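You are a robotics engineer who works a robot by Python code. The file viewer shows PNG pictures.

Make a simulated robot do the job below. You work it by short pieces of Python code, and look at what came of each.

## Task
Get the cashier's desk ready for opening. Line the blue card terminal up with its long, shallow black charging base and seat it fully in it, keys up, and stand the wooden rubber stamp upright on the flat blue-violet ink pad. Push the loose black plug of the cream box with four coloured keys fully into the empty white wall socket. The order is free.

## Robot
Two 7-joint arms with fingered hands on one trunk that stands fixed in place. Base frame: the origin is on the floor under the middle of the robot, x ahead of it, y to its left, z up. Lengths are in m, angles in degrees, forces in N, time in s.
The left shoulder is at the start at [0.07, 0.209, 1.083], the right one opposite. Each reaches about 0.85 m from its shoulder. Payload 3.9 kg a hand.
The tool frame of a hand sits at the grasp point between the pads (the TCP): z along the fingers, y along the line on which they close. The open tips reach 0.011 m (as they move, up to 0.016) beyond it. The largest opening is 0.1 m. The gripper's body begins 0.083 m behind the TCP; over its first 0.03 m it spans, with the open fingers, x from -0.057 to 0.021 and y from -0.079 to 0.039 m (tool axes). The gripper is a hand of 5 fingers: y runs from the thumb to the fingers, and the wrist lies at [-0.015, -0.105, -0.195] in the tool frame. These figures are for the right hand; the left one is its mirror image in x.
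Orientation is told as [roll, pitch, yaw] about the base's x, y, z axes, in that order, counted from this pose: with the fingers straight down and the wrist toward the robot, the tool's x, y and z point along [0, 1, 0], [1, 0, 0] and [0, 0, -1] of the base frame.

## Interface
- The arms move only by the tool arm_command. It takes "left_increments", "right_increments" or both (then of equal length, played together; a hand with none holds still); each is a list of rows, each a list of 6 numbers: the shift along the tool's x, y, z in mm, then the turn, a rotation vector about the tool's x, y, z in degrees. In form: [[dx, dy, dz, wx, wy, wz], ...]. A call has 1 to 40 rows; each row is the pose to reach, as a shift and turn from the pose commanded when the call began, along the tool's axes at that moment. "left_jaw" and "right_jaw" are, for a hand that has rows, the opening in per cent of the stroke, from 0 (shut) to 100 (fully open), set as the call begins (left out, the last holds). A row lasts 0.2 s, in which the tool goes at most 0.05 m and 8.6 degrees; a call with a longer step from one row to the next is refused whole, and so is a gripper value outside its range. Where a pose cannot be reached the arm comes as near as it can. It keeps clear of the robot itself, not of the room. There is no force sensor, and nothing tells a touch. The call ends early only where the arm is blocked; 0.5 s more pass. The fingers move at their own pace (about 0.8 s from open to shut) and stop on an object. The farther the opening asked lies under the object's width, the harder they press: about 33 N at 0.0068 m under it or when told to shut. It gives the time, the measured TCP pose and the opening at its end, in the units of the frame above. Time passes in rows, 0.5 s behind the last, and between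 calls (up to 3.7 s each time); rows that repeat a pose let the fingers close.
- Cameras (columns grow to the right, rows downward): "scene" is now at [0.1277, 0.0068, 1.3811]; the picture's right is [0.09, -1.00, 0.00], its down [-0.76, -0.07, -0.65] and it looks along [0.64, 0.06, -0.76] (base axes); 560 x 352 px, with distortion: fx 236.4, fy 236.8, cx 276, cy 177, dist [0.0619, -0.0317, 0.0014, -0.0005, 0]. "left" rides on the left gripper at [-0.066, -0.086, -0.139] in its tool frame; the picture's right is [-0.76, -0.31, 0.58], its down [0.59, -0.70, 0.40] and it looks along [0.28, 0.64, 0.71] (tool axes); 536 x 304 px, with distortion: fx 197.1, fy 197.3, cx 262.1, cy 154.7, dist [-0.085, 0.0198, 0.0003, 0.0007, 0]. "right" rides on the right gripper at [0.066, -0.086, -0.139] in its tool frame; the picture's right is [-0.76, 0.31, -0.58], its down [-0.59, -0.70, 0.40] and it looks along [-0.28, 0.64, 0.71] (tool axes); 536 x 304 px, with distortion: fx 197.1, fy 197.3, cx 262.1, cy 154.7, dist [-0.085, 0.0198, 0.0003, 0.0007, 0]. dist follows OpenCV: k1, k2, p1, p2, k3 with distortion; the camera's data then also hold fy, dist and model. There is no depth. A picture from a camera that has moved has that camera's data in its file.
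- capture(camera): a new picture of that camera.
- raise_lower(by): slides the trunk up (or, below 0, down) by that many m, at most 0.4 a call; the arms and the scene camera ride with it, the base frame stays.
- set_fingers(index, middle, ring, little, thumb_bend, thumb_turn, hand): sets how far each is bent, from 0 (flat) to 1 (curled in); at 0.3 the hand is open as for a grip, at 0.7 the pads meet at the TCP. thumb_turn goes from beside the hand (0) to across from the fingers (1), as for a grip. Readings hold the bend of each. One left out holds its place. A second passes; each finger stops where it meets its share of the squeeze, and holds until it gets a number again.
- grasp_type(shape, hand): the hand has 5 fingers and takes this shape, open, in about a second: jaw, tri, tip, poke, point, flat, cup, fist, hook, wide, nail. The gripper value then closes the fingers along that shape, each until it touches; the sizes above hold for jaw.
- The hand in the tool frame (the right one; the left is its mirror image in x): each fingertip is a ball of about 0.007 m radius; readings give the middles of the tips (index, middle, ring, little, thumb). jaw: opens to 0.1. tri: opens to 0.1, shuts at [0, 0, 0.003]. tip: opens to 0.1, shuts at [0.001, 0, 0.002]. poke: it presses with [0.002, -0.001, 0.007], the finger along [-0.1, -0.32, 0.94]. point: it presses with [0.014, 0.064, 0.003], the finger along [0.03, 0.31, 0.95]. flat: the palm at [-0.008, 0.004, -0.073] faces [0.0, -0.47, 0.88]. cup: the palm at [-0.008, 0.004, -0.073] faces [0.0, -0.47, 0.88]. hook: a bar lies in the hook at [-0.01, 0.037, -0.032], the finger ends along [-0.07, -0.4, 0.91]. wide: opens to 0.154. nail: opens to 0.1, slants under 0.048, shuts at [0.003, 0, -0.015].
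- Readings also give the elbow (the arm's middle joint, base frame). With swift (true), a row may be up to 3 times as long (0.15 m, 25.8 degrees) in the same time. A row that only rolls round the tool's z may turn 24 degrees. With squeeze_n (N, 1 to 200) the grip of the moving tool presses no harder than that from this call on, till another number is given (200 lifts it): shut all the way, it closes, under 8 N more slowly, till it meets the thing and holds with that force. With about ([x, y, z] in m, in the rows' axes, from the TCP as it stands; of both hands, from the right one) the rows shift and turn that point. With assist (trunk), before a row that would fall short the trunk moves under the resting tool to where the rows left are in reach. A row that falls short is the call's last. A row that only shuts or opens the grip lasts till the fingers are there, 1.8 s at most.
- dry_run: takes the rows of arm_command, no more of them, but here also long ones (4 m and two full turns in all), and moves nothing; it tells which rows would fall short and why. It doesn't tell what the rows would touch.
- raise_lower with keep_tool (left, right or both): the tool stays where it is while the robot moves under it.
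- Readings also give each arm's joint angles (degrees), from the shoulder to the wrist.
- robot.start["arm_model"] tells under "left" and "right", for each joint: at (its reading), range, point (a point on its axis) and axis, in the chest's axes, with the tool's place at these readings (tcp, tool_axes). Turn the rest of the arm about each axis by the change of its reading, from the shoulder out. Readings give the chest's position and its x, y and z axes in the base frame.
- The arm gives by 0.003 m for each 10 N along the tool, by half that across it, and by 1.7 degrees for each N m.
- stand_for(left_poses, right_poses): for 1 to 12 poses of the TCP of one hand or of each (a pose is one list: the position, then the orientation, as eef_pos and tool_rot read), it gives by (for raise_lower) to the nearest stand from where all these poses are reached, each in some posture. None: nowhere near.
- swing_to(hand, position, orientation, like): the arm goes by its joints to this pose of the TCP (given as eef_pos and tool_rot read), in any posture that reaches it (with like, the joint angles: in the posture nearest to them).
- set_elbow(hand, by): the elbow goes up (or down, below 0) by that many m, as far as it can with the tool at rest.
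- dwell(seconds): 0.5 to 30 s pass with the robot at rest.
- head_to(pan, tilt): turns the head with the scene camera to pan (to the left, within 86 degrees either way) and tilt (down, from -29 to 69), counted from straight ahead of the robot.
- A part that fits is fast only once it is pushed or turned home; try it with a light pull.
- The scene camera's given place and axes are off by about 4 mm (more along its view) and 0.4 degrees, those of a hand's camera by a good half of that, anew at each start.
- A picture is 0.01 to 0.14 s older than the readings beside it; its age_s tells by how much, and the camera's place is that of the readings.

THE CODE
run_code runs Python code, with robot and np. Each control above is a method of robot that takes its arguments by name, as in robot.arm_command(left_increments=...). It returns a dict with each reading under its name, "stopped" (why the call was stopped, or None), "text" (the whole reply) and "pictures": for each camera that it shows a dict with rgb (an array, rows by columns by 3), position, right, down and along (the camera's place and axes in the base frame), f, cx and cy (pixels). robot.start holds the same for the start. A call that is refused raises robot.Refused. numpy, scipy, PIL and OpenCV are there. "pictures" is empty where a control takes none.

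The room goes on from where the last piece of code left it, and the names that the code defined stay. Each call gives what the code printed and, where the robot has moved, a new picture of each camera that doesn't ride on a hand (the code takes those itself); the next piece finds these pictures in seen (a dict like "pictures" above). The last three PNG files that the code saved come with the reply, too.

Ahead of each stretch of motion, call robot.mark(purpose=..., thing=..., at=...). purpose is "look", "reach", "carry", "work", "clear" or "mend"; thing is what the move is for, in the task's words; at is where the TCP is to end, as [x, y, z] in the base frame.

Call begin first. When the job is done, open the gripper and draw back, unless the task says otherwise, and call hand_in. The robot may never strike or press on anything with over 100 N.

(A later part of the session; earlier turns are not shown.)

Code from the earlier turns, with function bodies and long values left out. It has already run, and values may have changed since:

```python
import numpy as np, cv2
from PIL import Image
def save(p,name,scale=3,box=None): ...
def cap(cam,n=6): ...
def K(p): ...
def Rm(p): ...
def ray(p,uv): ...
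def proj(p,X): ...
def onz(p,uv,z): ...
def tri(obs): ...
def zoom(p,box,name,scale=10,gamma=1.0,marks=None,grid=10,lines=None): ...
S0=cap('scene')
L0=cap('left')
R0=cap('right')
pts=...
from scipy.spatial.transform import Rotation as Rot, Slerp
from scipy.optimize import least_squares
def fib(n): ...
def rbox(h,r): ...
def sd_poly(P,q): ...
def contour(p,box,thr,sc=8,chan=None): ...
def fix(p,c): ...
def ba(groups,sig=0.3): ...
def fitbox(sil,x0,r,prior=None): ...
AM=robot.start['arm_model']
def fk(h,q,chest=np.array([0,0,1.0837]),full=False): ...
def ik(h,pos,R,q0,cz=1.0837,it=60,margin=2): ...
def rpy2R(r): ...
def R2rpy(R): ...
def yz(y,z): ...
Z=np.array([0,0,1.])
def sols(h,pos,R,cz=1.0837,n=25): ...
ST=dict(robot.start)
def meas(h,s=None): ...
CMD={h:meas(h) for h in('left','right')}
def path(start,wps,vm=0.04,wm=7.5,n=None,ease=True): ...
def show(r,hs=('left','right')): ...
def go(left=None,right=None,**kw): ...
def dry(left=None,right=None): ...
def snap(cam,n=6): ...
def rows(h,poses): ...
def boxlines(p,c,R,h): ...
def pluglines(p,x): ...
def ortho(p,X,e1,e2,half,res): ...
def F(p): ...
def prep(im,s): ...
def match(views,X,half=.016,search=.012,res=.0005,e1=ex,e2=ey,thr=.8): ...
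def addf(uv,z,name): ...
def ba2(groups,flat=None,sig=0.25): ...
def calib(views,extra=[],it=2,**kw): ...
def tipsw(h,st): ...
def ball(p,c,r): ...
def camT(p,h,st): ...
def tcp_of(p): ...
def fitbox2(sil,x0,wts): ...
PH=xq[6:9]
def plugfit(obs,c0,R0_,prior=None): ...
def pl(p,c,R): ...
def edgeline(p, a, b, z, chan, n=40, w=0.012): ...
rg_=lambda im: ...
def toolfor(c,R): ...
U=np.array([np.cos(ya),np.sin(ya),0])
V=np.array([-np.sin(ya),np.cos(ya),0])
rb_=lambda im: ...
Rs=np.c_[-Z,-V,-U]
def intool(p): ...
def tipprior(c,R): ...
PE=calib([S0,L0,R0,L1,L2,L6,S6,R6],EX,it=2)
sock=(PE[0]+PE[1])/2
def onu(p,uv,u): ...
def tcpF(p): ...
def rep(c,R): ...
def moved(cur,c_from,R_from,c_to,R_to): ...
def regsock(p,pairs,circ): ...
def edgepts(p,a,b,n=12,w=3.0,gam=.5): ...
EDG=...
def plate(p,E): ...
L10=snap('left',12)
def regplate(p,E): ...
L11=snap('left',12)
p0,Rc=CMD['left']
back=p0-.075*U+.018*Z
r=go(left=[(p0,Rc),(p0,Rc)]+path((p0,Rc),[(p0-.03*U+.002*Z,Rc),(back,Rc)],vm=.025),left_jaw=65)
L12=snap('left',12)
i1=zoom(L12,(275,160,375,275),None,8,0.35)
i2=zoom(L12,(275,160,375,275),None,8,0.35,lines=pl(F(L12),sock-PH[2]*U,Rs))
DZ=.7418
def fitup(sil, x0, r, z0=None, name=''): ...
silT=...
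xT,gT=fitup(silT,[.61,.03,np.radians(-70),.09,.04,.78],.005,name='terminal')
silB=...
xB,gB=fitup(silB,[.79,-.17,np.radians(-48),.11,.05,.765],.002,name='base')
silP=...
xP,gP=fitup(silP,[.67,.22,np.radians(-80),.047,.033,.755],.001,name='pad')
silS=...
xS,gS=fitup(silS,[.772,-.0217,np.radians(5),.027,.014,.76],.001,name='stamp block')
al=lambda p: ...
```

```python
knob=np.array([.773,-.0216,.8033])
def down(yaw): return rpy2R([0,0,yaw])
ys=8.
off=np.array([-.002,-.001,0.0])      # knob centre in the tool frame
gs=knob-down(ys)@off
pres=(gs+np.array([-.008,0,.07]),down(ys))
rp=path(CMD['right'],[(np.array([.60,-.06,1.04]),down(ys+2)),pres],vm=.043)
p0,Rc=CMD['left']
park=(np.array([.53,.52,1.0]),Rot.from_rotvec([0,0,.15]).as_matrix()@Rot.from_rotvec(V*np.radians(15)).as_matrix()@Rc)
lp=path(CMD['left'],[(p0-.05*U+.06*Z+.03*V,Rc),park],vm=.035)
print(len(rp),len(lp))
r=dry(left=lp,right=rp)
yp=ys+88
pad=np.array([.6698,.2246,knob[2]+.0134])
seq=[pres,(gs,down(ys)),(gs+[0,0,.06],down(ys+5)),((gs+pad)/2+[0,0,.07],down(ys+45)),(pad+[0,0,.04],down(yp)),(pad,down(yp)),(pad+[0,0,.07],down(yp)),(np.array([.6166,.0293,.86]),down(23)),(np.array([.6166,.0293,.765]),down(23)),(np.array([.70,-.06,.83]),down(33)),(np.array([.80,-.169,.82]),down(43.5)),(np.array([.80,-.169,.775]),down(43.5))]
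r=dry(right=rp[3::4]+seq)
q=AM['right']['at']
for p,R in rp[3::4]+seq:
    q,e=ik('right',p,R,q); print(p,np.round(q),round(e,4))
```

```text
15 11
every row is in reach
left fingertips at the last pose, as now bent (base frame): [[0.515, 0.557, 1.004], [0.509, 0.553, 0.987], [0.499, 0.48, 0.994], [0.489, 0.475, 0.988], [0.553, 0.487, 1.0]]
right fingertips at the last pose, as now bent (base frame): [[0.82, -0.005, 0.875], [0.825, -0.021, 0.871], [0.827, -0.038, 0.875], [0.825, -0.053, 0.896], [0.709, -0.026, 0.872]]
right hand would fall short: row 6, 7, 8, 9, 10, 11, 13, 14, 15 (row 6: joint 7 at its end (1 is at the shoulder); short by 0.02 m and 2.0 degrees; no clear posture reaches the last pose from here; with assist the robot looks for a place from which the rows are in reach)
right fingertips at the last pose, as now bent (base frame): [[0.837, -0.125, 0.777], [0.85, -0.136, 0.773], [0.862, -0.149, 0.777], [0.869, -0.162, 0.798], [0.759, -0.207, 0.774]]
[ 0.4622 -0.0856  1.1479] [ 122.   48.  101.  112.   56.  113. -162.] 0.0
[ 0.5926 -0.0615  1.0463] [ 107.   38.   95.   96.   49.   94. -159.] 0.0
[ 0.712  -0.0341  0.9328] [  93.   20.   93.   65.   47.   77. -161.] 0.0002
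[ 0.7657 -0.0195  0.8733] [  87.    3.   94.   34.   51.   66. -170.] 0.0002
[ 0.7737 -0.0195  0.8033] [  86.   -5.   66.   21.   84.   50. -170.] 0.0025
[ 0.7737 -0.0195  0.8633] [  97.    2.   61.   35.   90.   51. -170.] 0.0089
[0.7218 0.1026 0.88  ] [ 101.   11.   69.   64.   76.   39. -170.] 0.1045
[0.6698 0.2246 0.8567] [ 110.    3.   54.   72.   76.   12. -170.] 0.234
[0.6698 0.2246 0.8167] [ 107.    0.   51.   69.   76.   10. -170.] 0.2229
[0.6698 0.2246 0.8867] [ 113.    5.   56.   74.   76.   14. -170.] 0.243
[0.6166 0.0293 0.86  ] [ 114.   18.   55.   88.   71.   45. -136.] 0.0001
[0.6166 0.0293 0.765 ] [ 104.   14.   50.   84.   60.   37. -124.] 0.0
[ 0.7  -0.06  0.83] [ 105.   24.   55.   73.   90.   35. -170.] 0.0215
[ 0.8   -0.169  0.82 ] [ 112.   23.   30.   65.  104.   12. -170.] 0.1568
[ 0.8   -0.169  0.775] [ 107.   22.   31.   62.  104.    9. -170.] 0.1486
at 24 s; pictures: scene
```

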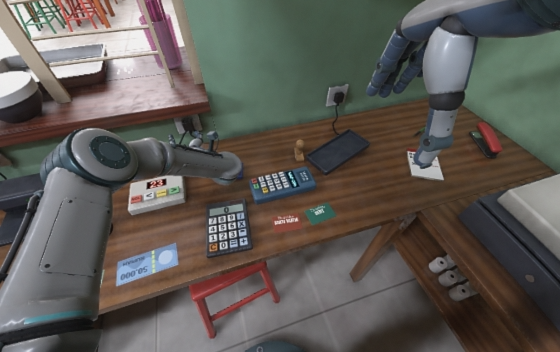

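```python
def tilt(yaw,phi): return down(yaw)@Rot.from_rotvec([0,np.radians(phi),0]).as_matrix()
print(tilt(43.5,-20)[:,2])
for cz in(1.0837,.98):
  for phi in(0,-15,-25,-35):
    print('--- chest',cz,'tilt',phi)
    for nm,p,R in(('term',np.array([.6166,.0293,.765]),tilt(23,phi)),('base',np.array([.80,-.169,.777]),tilt(43.5,phi))):
        ss=sols('right',p,R,cz,n=24); ss=sorted(ss,key=lambda q:q[5]); print(nm,len(ss))
        for q in ss[::max(1,len(ss)//5)]: print('    ',np.round(q),fk('right',q,np.array([0,0,cz]),True)[2][3])
```

```text
[ 0.2354 -0.2481 -0.9397]
--- chest 1.0837 tilt 0
term 12
     [  54.   20.  117.   84. -123.  -78.   55.] [ 0.3052 -0.2804  0.9305]
     [110.   9.  41.  84. -98. -30.  78.] [ 0.3484 -0.2327  1.1601]
     [124. -20.  10.  84.  75.  -3. -73.] [ 0.3095 -0.1037  1.2081]
     [123. -18.  13.  84. -20.  -1.  18.] [ 0.3144 -0.1157  1.2082]
     [ 101.   16.   55.   84.   57.   41. -127.] [ 0.3514 -0.267   1.1205]
     [ 38.   6. 142.  84.  -8.  88. 170.] [ 0.2649 -0.2212  0.8697]
base 0
--- chest 1.0837 tilt -15
term 10
     [  48.   11.  123.   83. -138.  -92.   54.] [ 0.2946 -0.2374  0.9031]
     [ 123.  -21.   18.   83.   85.   20. -103.] [ 0.3083 -0.0972  1.2048]
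     [ 102.    9.   53.   83.   46.   56. -128.] [ 0.3556 -0.2299  1.127 ]
     [  58.   16.  110.   83.   -1.   88. -170.] [ 0.3179 -0.2596  0.9428]
     [ 33.  -4. 145.  83. -33.  94. 160.] [ 0.2472 -0.1727  0.8574]
base 0
--- chest 1.0837 tilt -25
term 7
     [  51.    9.  116.   81. -142.  -97.   58.] [ 0.3036 -0.2268  0.9133]
     [120. -21.  22.  81. -86. -36.  89.] [ 0.3125 -0.095   1.1938]
     [ 120.  -21.   22.   81.   75.   36. -110.] [ 0.3125 -0.0949  1.1939]
     [ 120.  -21.   22.   81.   75.   36. -110.] [ 0.3125 -0.0949  1.1938]
     [ 43.   4. 127.  81. -30.  97. 170.] [ 0.2804 -0.2038  0.8846]
     [ 43.   4. 127.  81. -30.  98. 170.] [ 0.2804 -0.2039  0.8847]
     [ 43.   4. 127.  81. -30.  98. 170.] [ 0.2801 -0.2038  0.8844]
base 13
     [  70.   13.  121.   30. -109.  -49.  -26.] [ 0.345  -0.2463  1.0007]
     [ 87.  13.  60.  30. -56. -33. -29.] [ 0.3554 -0.2466  1.052 ]
     [ 94.  -6. -13.  30.  50. -29. -67.] [ 0.3588 -0.1879  1.0765]
     [ 93.   5.  24.  30. 158.  26. 121.] [ 0.3592 -0.2224  1.0735]
     [ 88.  12.  55.  30. 113.  32. 133.] [ 0.3561 -0.2443  1.0551]
     [ 68.  11. 129.  30.  38.  51. 126.] [ 0.3436 -0.2422  0.9946]
     [ 65.   8. 145.  30.  25.  54. 122.] [ 0.3414 -0.2313  0.985 ]
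--- chest 1.0837 tilt -35
term 9
     [  43.    0.  124.   78. -159. -101.   49.] [ 0.2784 -0.1867  0.8838]
     [  62.    8.  100.   78. -136. -100.   67.] [ 0.3283 -0.2214  0.9531]
     [  64.    9.   98.   78. -135. -100.   68.] [ 0.3308 -0.2223  0.9584]
     [  67.    9.   93.   78. -131.  -98.   70.] [ 0.3374 -0.2239  0.9733]
     [  69.    9.   91.   78. -130.  -98.   71.] [ 0.3398 -0.2242  0.9794]
     [116. -21.  27.  78. -88. -52.  89.] [ 0.3193 -0.093   1.1751]
     [ 116.  -21.   27.   78.   65.   52. -118.] [ 0.3193 -0.0929  1.175 ]
     [ 103.   -4.   48.   78.   38.   72. -133.] [ 0.353  -0.1655  1.1279]
     [  67.    9.   94.   78.  -12.   99. -170.] [ 0.3371 -0.2238  0.9726]
base 10
     [ 91.  15.  52.  44. -88. -24.  -0.] [ 0.3546 -0.2612  1.0703]
     [ 98. -14. -25.  44.  79. -17. -96.] [ 0.3531 -0.149   1.0963]
     [ 98.   7.  27.  44. -61. -14.  -9.] [ 0.3586 -0.2308  1.0959]
     [ 98.   6.  23.  44. 119.  13. 161.] [ 0.3588 -0.2255  1.0983]
     [  96.  -17.  -33.   44. -101.   20.   73.] [ 0.3508 -0.1378  1.0895]
--- chest 0.98 tilt 0
term 11
     [  52.   11.  136.   88. -119. -101.   55.] [ 0.3093 -0.2453  0.8209]
     [  60.   18.  125.   88. -112.  -95.   59.] [ 0.3224 -0.2744  0.854 ]
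     [ 89.  26.  88.  88. -97. -71.  66.] [ 0.3417 -0.3091  0.974 ]
     [135.  -8.  22.  88. -31. -14.  30.] [ 0.2886 -0.1565  1.1627]
     [  72.   24.  110.   88.   26.   85. -166.] [ 0.3345 -0.2991  0.9038]
     [ 47.   5. 145.  88. -12. 106. 163.] [ 0.2962 -0.2153  0.7992]
base 0
--- chest 0.98 tilt -15
term 12
     [  79.   19.  100.   88. -109.  -93.   69.] [ 0.3471 -0.2762  0.9295]
     [135. -12.  27.  88. -65. -28.  65.] [ 0.2851 -0.1358  1.1597]
     [139. -21.  19.  88. -46. -19.  51.] [ 0.2645 -0.0965  1.1629]
     [  88.   20.   89.   88.   26.   86. -159.] [ 0.3508 -0.2791  0.9694]
     [  75.   19.  104.   88.   12.   95. -170.] [ 0.3448 -0.2732  0.9147]
     [  75.   19.  104.   88.   12.   95. -170.] [ 0.3447 -0.2732  0.9146]
base 0
--- chest 0.98 tilt -25
term 13
     [  64.   11.  116.   86. -124. -110.   63.] [ 0.3341 -0.2351  0.864 ]
     [137. -21.  24.  86. -64. -33.  68.] [ 0.2695 -0.0942  1.156 ]
     [ 137.  -21.   24.   86.  100.   33. -128.] [ 0.2695 -0.0942  1.156 ]
     [ 126.   -3.   41.   86.   69.   54. -131.] [ 0.3154 -0.172   1.1295]
     [  81.   15.   96.   86.    8.  100. -170.] [ 0.3525 -0.256   0.9366]
     [  81.   15.   96.   86.    8.  100. -170.] [ 0.3525 -0.256   0.9366]
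     [ 62.  10. 118.  86. -18. 111. 170.] [ 0.3307 -0.2306  0.8557]
base 9
     [  79.   18.  115.   41. -101.  -61.  -16.] [ 0.3491 -0.2745  0.9388]
     [102. -19. -49.  41.  95. -47. -70.] [ 0.3479 -0.138   1.0206]
     [107.  10.  31.  41. -23. -33. -33.] [ 0.3515 -0.244   1.0384]
     [109.   4.  14.  41.   4. -31. -46.] [ 0.3512 -0.2211  1.0484]
     [109.   6.  20.  41. 159.  32. 122.] [ 0.3513 -0.2289  1.046 ]
     [108.   7.  23.  41. 153.  32. 125.] [ 0.3514 -0.234   1.0441]
     [ 110.   -3.   -4.   41. -162.   33.  105.] [ 0.3505 -0.1938  1.0507]
     [103.  15.  47.  41. 117.  38. 136.] [ 0.3515 -0.2614  1.0232]
     [102.  15.  50.  41. 114.  38. 137.] [ 0.3515 -0.2636  1.0207]
--- chest 0.98 tilt -35
term 12
     [  51.   -0.  128.   84. -145. -117.   51.] [ 0.306  -0.184   0.8139]
     [  92.   10.   81.   84. -107. -100.   77.] [ 0.3587 -0.2318  0.983 ]
     [134. -21.  29.  84. -72. -47.  76.] [ 0.279  -0.0922  1.1432]
     [ 134.  -21.   29.   84.   84.   47. -129.] [ 0.279  -0.0922  1.1432]
     [ 134.  -21.   29.   84.   84.   47. -129.] [ 0.279  -0.0922  1.1432]
     [  86.   11.   87.   84.    5.  104. -170.] [ 0.3578 -0.2342  0.959 ]
base 10
     [  65.   15.  140.   52. -131.  -67.  -15.] [ 0.3369 -0.265   0.8825]
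     [113. -14. -19.  52.  62. -22. -82.] [ 0.3398 -0.1473  1.0656]
     [115.   1.   9.  52. 161.  16. 133.] [ 0.3443 -0.2069  1.073 ]
     [112.   8.  25.  52. 123.  20. 153.] [ 0.3459 -0.2385  1.0632]
     [ 88.  24.  87.  52.  53.  48. 152.] [ 0.3444 -0.3007  0.9687]
at 24 s; pictures: none, as the robot has not moved
```

```python
qL=np.array(ST['left_joint angles']); padk=np.array([.6698,.2246,knob[2]+.0134])
def track(h,poses,q,cz=1.0837):
    Q=[np.array(q,float)];worst=0
    for p,R in poses:
        q,e=ik(h,p,R,Q[-1],cz,it=25); worst=max(worst,e); Q.append(q)
        if e>.003: break
    Q=np.array(Q); rg=np.array(AM[h]['range'])
    return worst,np.abs(np.diff(Q,axis=0)).sum(),np.minimum(Q-rg[:,0],rg[:,1]-Q).min(0),Q
out=[]
for phi in(-15,-30,-45):
  for yg in range(-20,131,15):
    for dy in(80,-80):
        Rg_,Rp_=tilt(yg,phi),tilt(yg+dy,phi)
        a=path(CMD['left'],[(knob-.06*Rg_[:,2],Rg_),(knob,Rg_)],vm=.08,wm=18,ease=False)
        b=path((knob,Rg_),[(knob+[0,0,.06],Rg_),(padk+[0,0,.05],Rp_),(padk,Rp_)],vm=.08,wm=18,ease=False)
        w,tr,mg,Q=track('left',a+b,qL)
        if w<.001: out.append((tr,phi,yg,dy,mg.min(),Q[len(a)],Q[-1]))
for o in sorted(out,key=lambda o:o[0])[:14]: print(round(o[0]),o[1:4],round(o[4]),np.round(o[5]),np.round(o[6]))
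```

```text
424 (-45, 55, 80) 19 [ 92.  -2.  52.  51.  35.  57. -38.] [ 93.  -3.  38.  40.  50. 120. -32.]
451 (-45, 40, 80) 26 [ 96.   3.  46.  57.  39.  38. -35.] [104.   3.  33.  64.  55. 103. -20.]
511 (-30, 55, 80) 12 [ 88. -11.  57.  30.  52.  65. -72.] [ 92.  -3.  42.  29.  56. 122. -51.]
514 (-45, 25, 80) 18 [101.  -0.  28.  55.  41.  11. -17.] [117.  -5.  15.  80.  73.  73.  -7.]
517 (-30, 40, 80) 21 [ 92.  -2.  53.  43.  58.  50. -74.] [103.   5.  38.  55.  62. 105. -40.]
596 (-30, 25, 80) 23 [ 96.   0.  45.  46.  78.  32. -88.] [114.   4.  25.  71.  75.  83. -33.]
645 (-45, 10, 80) 2 [ 93.   6.  41.  44.   0. -10.  11.] [124. -21.  -3.  91.  84.  41.   9.]
661 (-15, 25, 80) 11 [  87.  -12.   57.   19.   76.   54. -121.] [106.   8.  37.  56.  70.  99. -61.]
670 (-45, 55, -80) 21 [ 92.  -2.  52.  51.  35.  57. -38.] [ 94.  25.  19.  34.  61. -80. -27.]
677 (-45, 70, -80) 11 [ 85. -12.  55.  33.  36.  71. -43.] [108.  32.  16.  61.  59. -53. -40.]
734 (-15, 10, 80) 16 [  89.   -7.   54.   24.   93.   44. -139.] [115.   7.  26.  69.  81.  79. -59.]
944 (-30, 10, 80) 2 [ 99. -21. -18.  40.  67. -24.   2.] [123. -21.  -7.  83. -40. -41. 169.]
at 24 s; pictures: none, as the robot has not moved
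```

```python
Rst=tilt(40,-45); Rpd=tilt(40+88,-45)
gst=knob-Rst@np.array([0,-.001,.003]); prest=gst-.055*Rst[:,2]
p0,Rc=CMD['left']; sl=Slerp([0,1],Rot.from_matrix([Rc,Rst]))
ap=path(CMD['left'],[(np.array([.70,.20,.895]),sl(.5).as_matrix()),(prest,Rst)],vm=.038)
cb=path((gst,Rst),[(gst+[0,0,.06],Rst),(padk+[0,0,.05],Rpd),(padk,Rpd)],vm=.08,wm=18,ease=False)
r=dry(left=ap+[(gst,Rst)]+cb)
if 'every row' in r['text']:
    robot.mark(purpose='reach',thing='wooden rubber stamp',at=[float(v) for v in gst])
    r=go(left=ap,left_jaw=46); print(r['left_fingertips'],r['left_bend'])
    L13=snap('left',10); S13=snap('scene',8); save(L13,'l.png',3)
    T=tipsw('left',L13['st'])
    zoom(L13,(230,135,400,290),'a.png',7,0.6,lines=ball(F(L13),knob,.0155)+boxlines(F(L13),*gS))
```

```text
every row is in reach
left fingertips at the last pose, as now bent (base frame): [[0.652, 0.26, 0.819], [0.642, 0.253, 0.807], [0.643, 0.182, 0.828], [0.633, 0.176, 0.827], [0.695, 0.194, 0.814]]
t 27.6 stopped None chest [-0.0008, 0.0006, 1.0841]
left [0.7451 0.0098 0.8452] [-45.2, 0.0, 39.8] open 0.045 err mm [-2.3 -0.7  0.9] deg [-0.2 -0.1 -0.2] q [106.3, 11.8, 44.0, 74.5, 34.5, 40.8, -30.2]
[[-0.0087, 0.0301, 0.0038], [0.0089, 0.0292, 0.0042], [0.0236, -0.0168, -0.0416], [0.0319, -0.0155, -0.0494], [-0.0001, -0.0304, 0.0031]] [0.52, 0.52, 0.93, 0.96, 0.53, 1.0]
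at 28 s; pictures: scene, l.png, a.png
```

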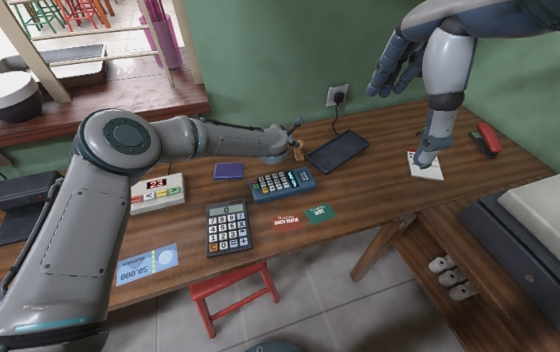

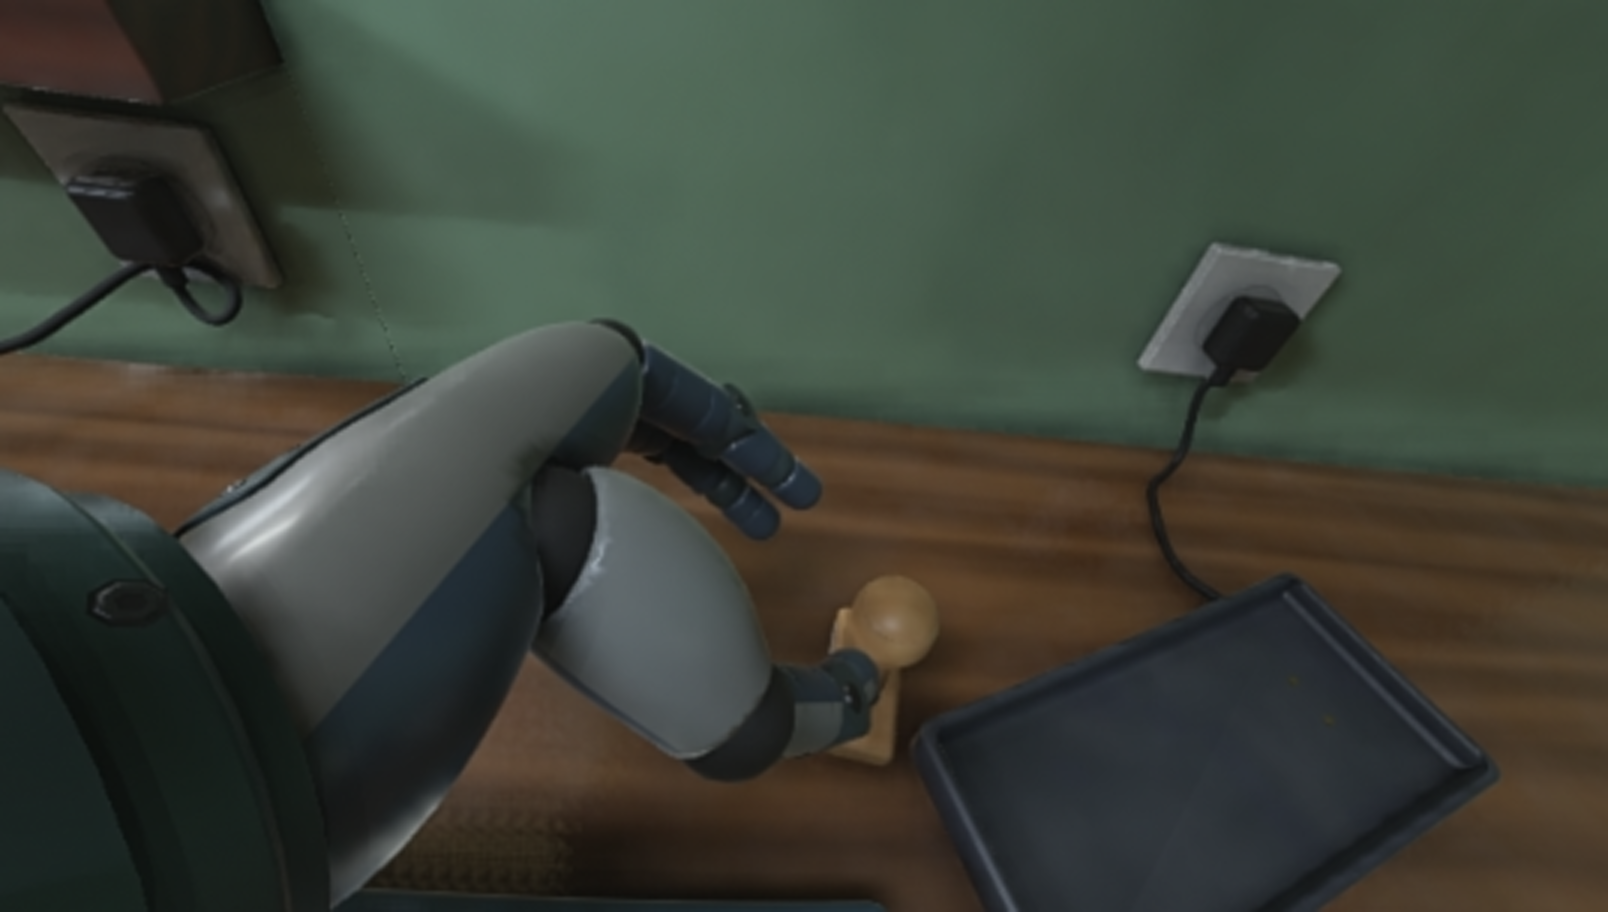

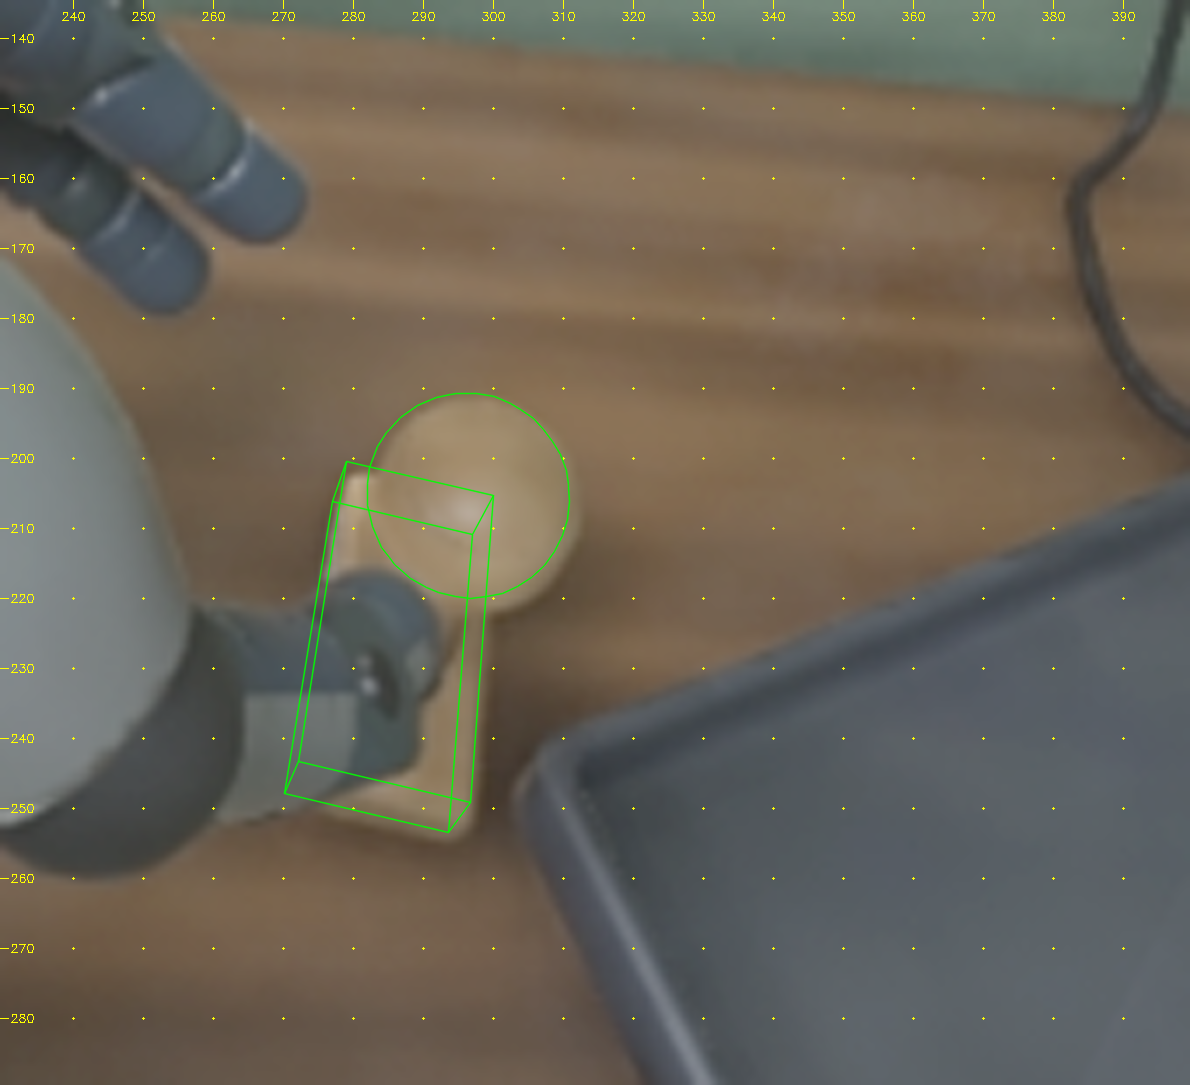

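```python
k2,e=tri([(F(p),uv) for p,uv in pts['knob']]+[(F(L13),(297.9,206.8))]*3); print(k2,e)
a,b=tcp_of(L13); lag=a-CMD['left'][0]; print('lag',lag)
gst=k2-Rst@np.array([0,-.0004,.003])-0.7*lag; print(gst)
robot.mark(purpose='reach',thing='wooden rubber stamp',at=[float(v) for v in gst])
r=go(left=path(CMD['left'],[(gst-.02*Rst[:,2],Rst),(gst,Rst)],vm=.02))
L14=snap('left',8); a,b=tcp_of(L14); print('knob in tool',b.T@(k2-a), r['left_fingertips'])
zoom(L14,(220,135,340,270),'a.png',7,0.6,lines=ball(F(L14),k2,.016)); save(L14,'l.png',2)
```

```text
[ 0.7723 -0.0229  0.8028] [array([0.5, 0. ]), array([ 0.4, -0.3]), array([-0. ,  0.2]), array([-0.8, -0.5]), array([-0.8, -0.5]), array([-0.8, -0.5])]
lag [-0.0024 -0.0018 -0.0001]
[ 0.7729 -0.0197  0.805 ]
t 29.0 stopped None chest [-0.0007, 0.0005, 1.0841]
left [ 0.769  -0.0213  0.8033] [-45.2, 0.0, 39.8] open 0.045 err mm [-3.9 -1.6 -1.7] deg [-0.2 -0.1 -0.2] q [96.6, 3.1, 44.6, 57.8, 38.4, 37.2, -32.8]
knob in tool [-0.0019  0.0011  0.0016] [[-0.0087, 0.0301, 0.0038], [0.0089, 0.0292, 0.0042], [0.0236, -0.0168, -0.0416], [0.0319, -0.0155, -0.0494], [-0.0001, -0.0304, 0.0031]]
at 29 s; pictures: scene, a.png, l.png
```

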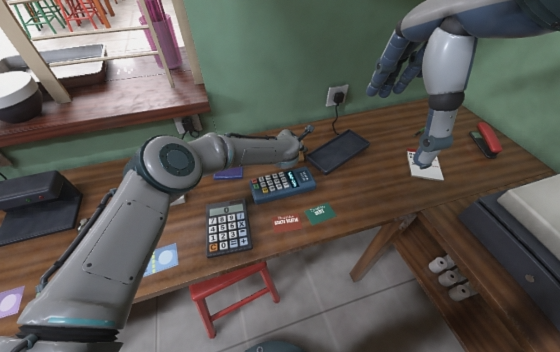

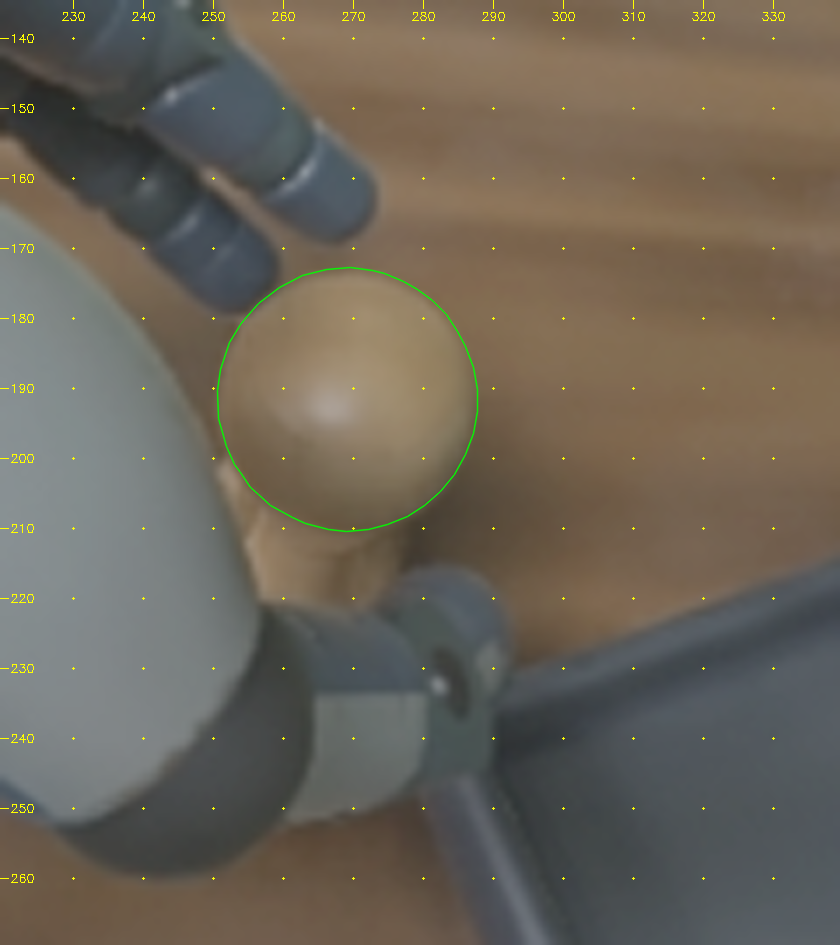

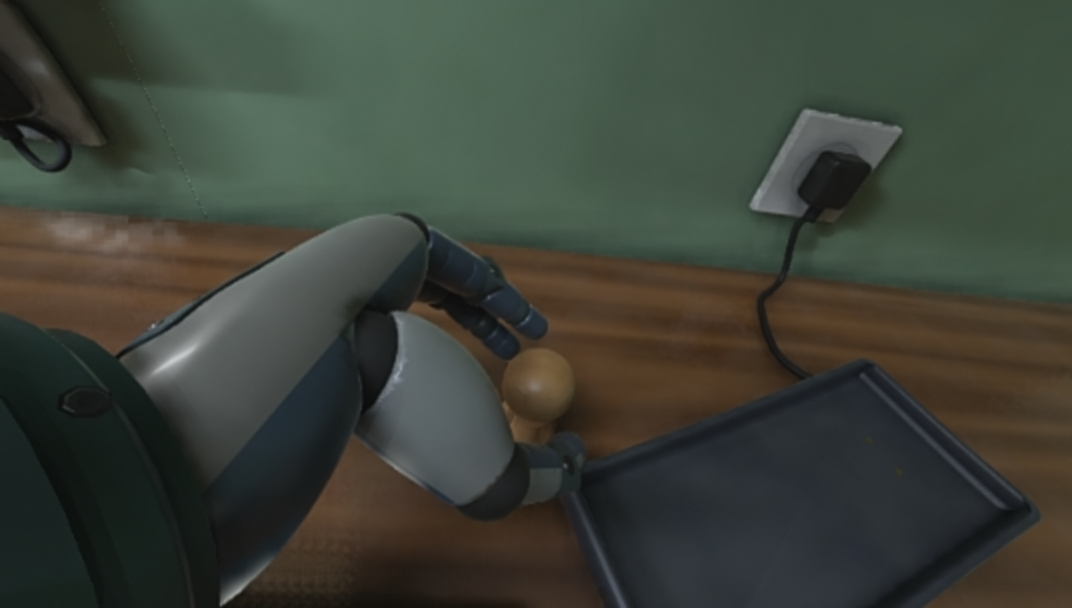

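```python
r=go(left=[CMD['left']],left_jaw=0,squeeze_n=15); print(r['left_fingertips'],r['left_bend'])
L15=snap('left',8); S15=snap('scene',8); R15=snap('right',8)
zoom(L15,(220,135,340,270),'a.png',7,0.6,lines=ball(F(L15),k2,.016))
zoom(R15,(190,95,260,160),'b.png',12,0.6,lines=ball(F(R15),k2,.016)+boxlines(F(R15),*gS))
```

```text
t 30.7 stopped None chest [-0.0008, 0.0005, 1.0841]
left [ 0.7688 -0.0211  0.8034] [-45.2, 0.0, 39.9] open 0.0254 err mm [-4.1 -1.4 -1.6] deg [-0.2 -0.1 -0.1] q [96.6, 3.2, 44.6, 57.9, 38.3, 37.2, -32.8]
[[-0.0087, 0.0169, 0.004], [0.0081, 0.0181, 0.0026], [0.0232, -0.0182, -0.0457], [0.0309, -0.017, -0.056], [0.0001, -0.0202, 0.0025]] [0.63, 0.62, 0.97, 1.0, 0.59, 1.0]
at 31 s; pictures: scene, a.png, b.png
```

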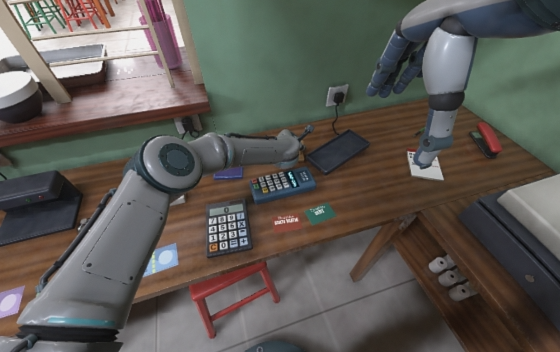

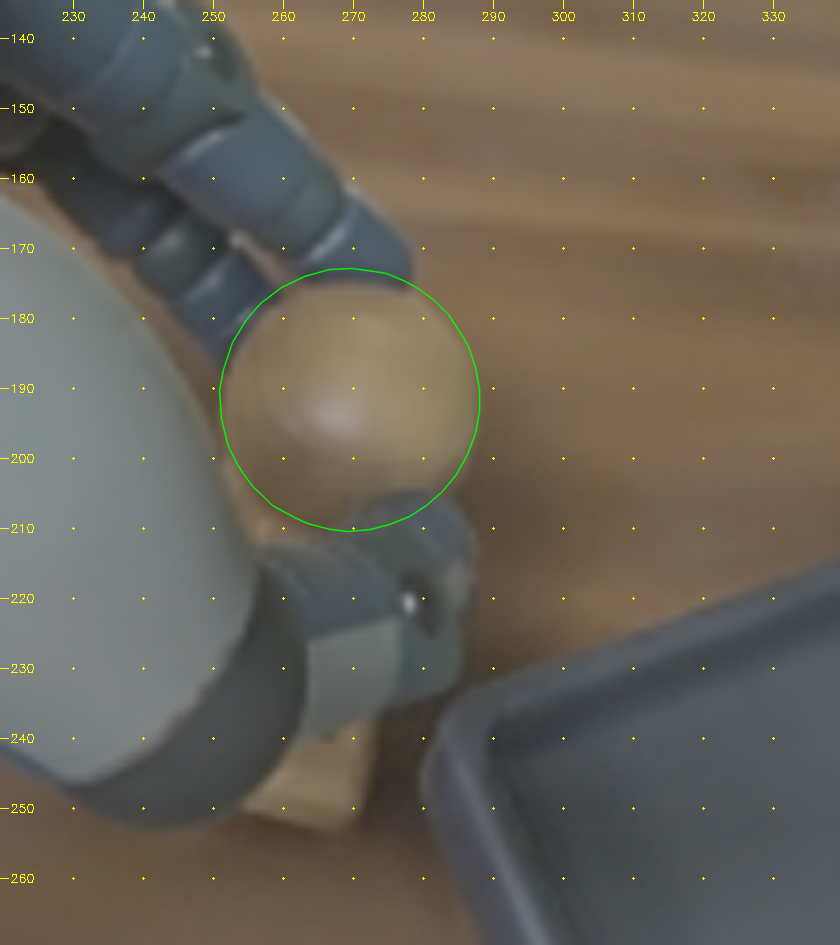

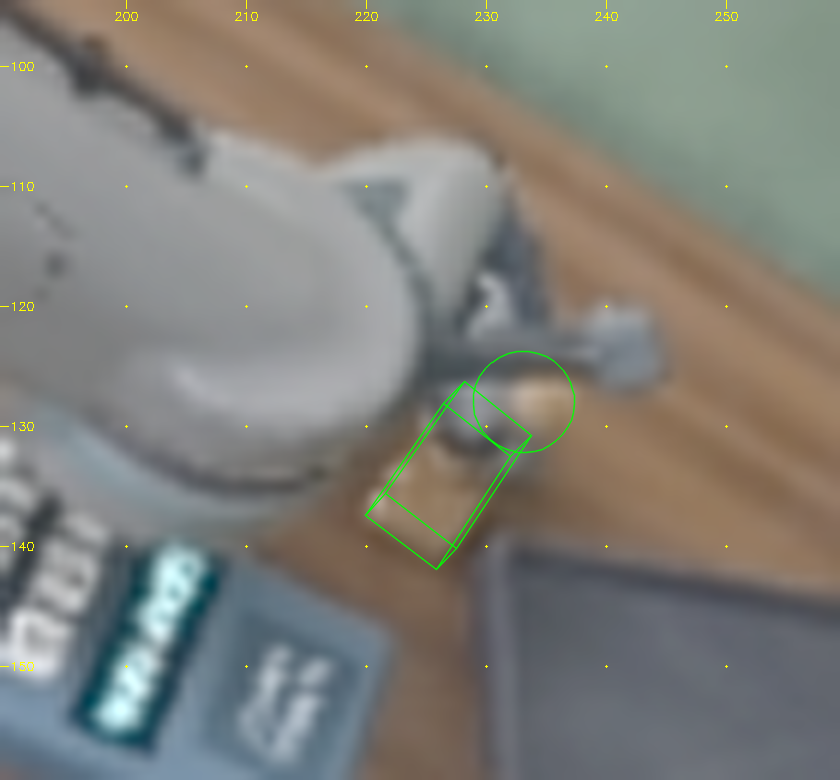

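```python
kin=np.array([-.001,-.001,.002])
padk=np.array([.6698,.2246,k2[2]+.0134])
hov=padk+[0,0,.016]-Rpd@kin
p0,Rc=CMD['left']; sl=Slerp([0,1],Rot.from_matrix([Rc,Rpd]))
cp=path(CMD['left'],[(p0+[-.001,.002,.035],Rc),(np.array([.745,.06,.868]),sl(.35).as_matrix()),(np.array([.69,.19,.86]),sl(.88).as_matrix()),(hov,Rpd)],vm=.028,wm=7.5)
print(len(cp)); r=dry(left=cp)
if 'every row' in r['text']:
    robot.mark(purpose='carry',thing='wooden rubber stamp',at=[float(v) for v in hov-[0,0,.016]])
    r=go(left=cp); print(r['left_fingertips'])
    L16=snap('left',8); S16=snap('scene',8); R16=snap('right',8); save(L16,'l.png',2)
    a,b=tcp_of(L16); kk=a+b@kin; print(kk)
    gS2=(np.array([kk[0],kk[1],kk[2]-(k2[2]-gS[0][2])]),Rot.from_euler('z',88,degrees=True).as_matrix()@gS[1],gS[2])
    ims=[zoom(p,bx,None,12,0.6,lines=ball(F(p),kk,.016)+boxlines(F(p),*gS2)) for p,bx in((S16,(195,130,260,190)),(R16,(130,60,195,120)))]
    Image.fromarray(np.hstack(ims)).save('a.png')
    zoom(L16,(200,135,340,290),'b.png',6,0.6,lines=ball(F(L16),kk,.016)+boxlines(F(L16),*gS2)+boxlines(F(L16),*gP))
```

```text
16
every row is in reach
left fingertips at the last pose, as now bent (base frame): [[0.663, 0.243, 0.836], [0.653, 0.236, 0.824], [0.639, 0.179, 0.848], [0.628, 0.172, 0.85], [0.68, 0.208, 0.831]]
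t 34.4 stopped None chest [-0.0008, 0.0005, 1.0841]
left [0.6653 0.2248 0.8327] [-44.8, 0.1, 128.1] open 0.0219 err mm [-2.2  0.7 -0.2] deg [-0.2  0.1  0.1] q [104.1, -0.9, 30.9, 56.3, 61.2, 108.7, -23.9]
[[-0.009, 0.0157, 0.0036], [0.0108, 0.0173, 0.004], [0.0236, -0.0192, -0.0553], [0.032, -0.0171, -0.0614], [0.0, -0.0202, 0.0028]]
[0.6673 0.2234 0.8337]
at 34 s; pictures: scene, l.png, a.png, b.png
```

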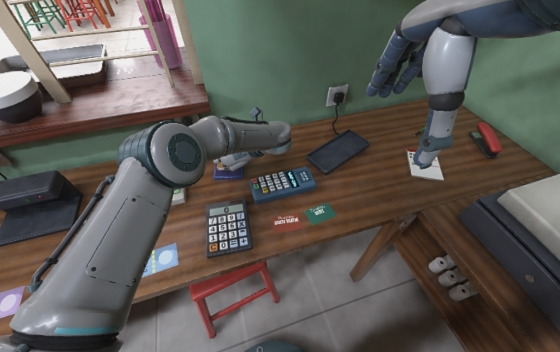

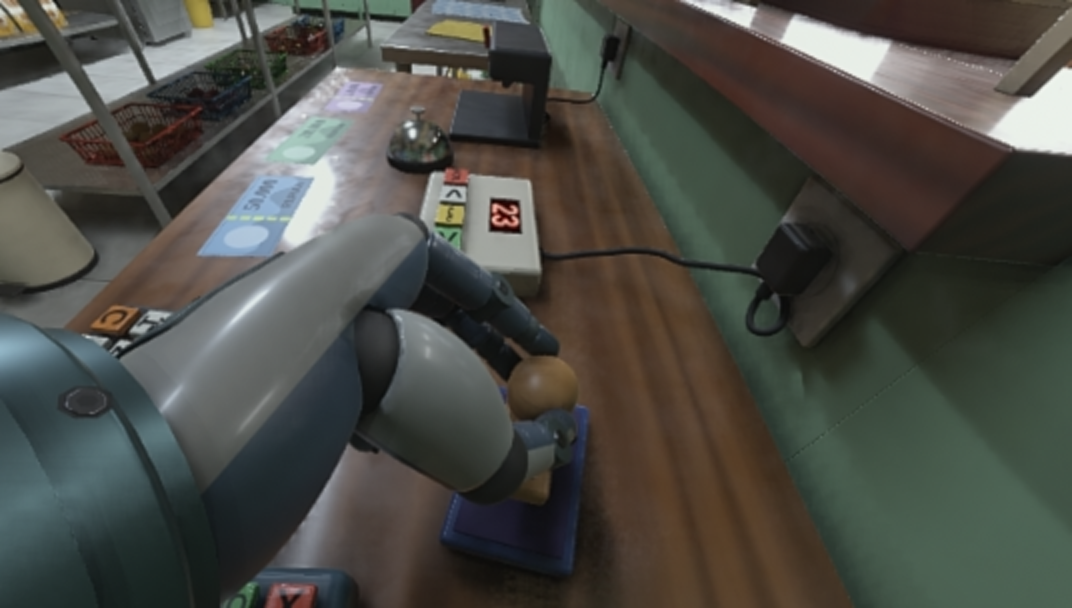

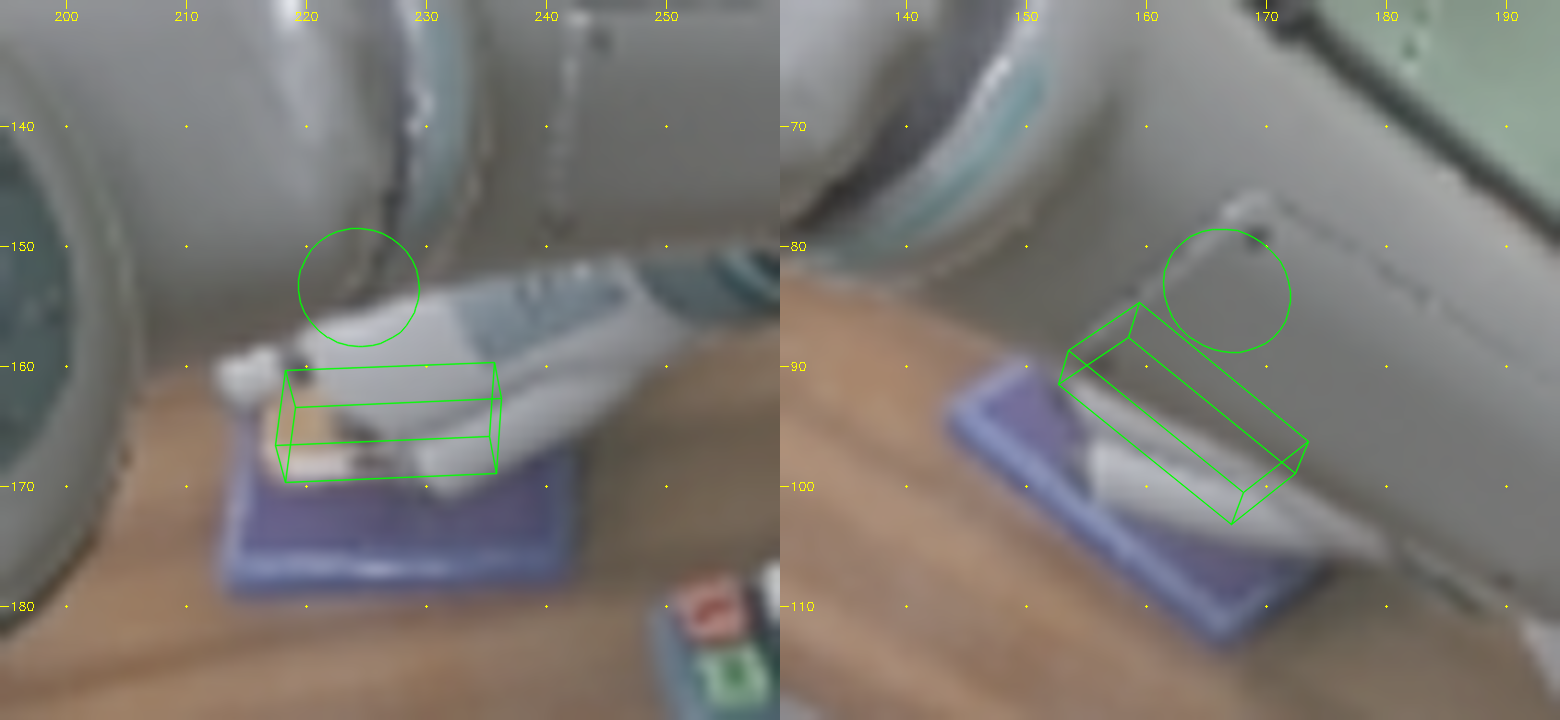

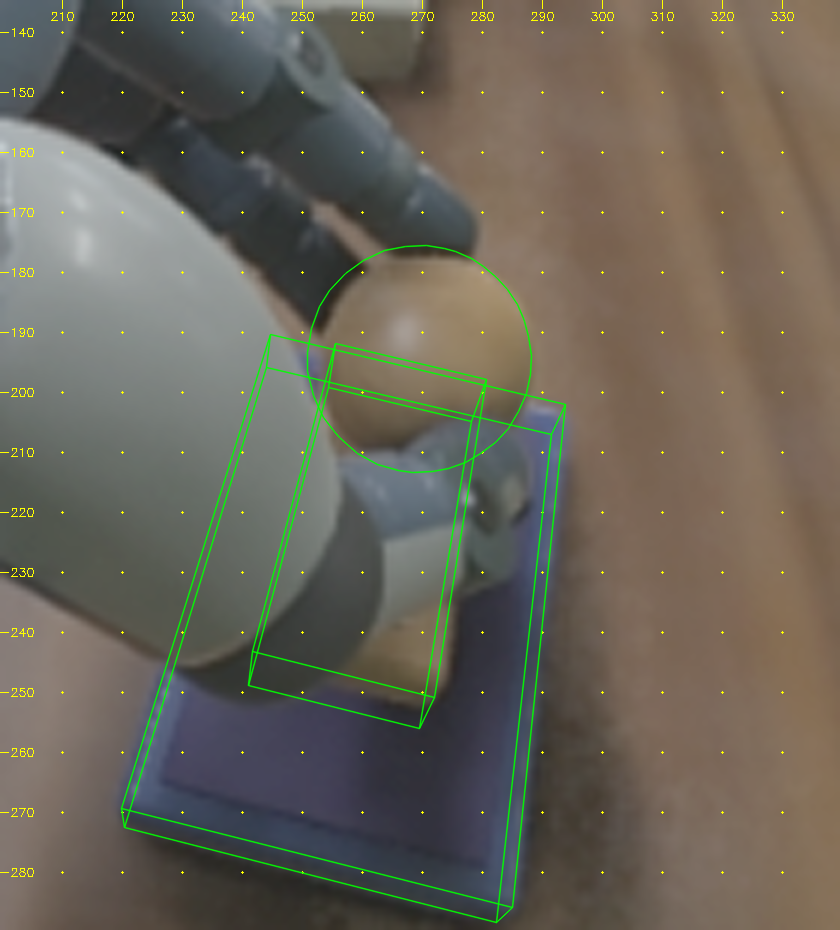

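```python
p0,Rc=CMD['left']
r=go(left=[(p0+[0,0,-d],Rc) for d in(.006,.011,.015,.0175)]); print(r['left_fingertips'])
L17=snap('left',8); S17=snap('scene',8)
a,b=tcp_of(L17); kk=a+b@kin; print(kk,padk)
gS2=(np.array([kk[0],kk[1],gP[0][2]+gP[2][2]+gS[2][2]]),gS2[1],gS[2])
i1=zoom(L16,(200,135,340,300),None,6,0.6); i2=zoom(L17,(200,135,340,300),None,6,0.6,lines=boxlines(F(L17),*gS2))
Image.fromarray(np.hstack([i1,i2])).save('b.png')
zoom(S17,(195,130,260,190),'a.png',12,0.6,lines=boxlines(F(S17),*gS2))
```

```text
t 35.5 stopped None chest [-0.0011, -0.0014, 1.0845]
left [0.6654 0.2235 0.8188] [-45.0, 0.3, 128.1] open 0.0219 err mm [-2.1 -0.6  3.4] deg [-0.2 -0.2  0.1] q [101.6, -1.4, 30.8, 54.2, 60.8, 107.7, -22.9]
[[-0.0077, 0.0171, 0.0043], [0.0087, 0.0169, 0.0039], [0.0236, -0.0192, -0.0553], [0.032, -0.0171, -0.0614], [-0.0017, -0.0203, 0.0028]]
[0.6674 0.2234 0.8182] [0.6698 0.2246 0.8162]
at 36 s; pictures: scene, b.png, a.png
```

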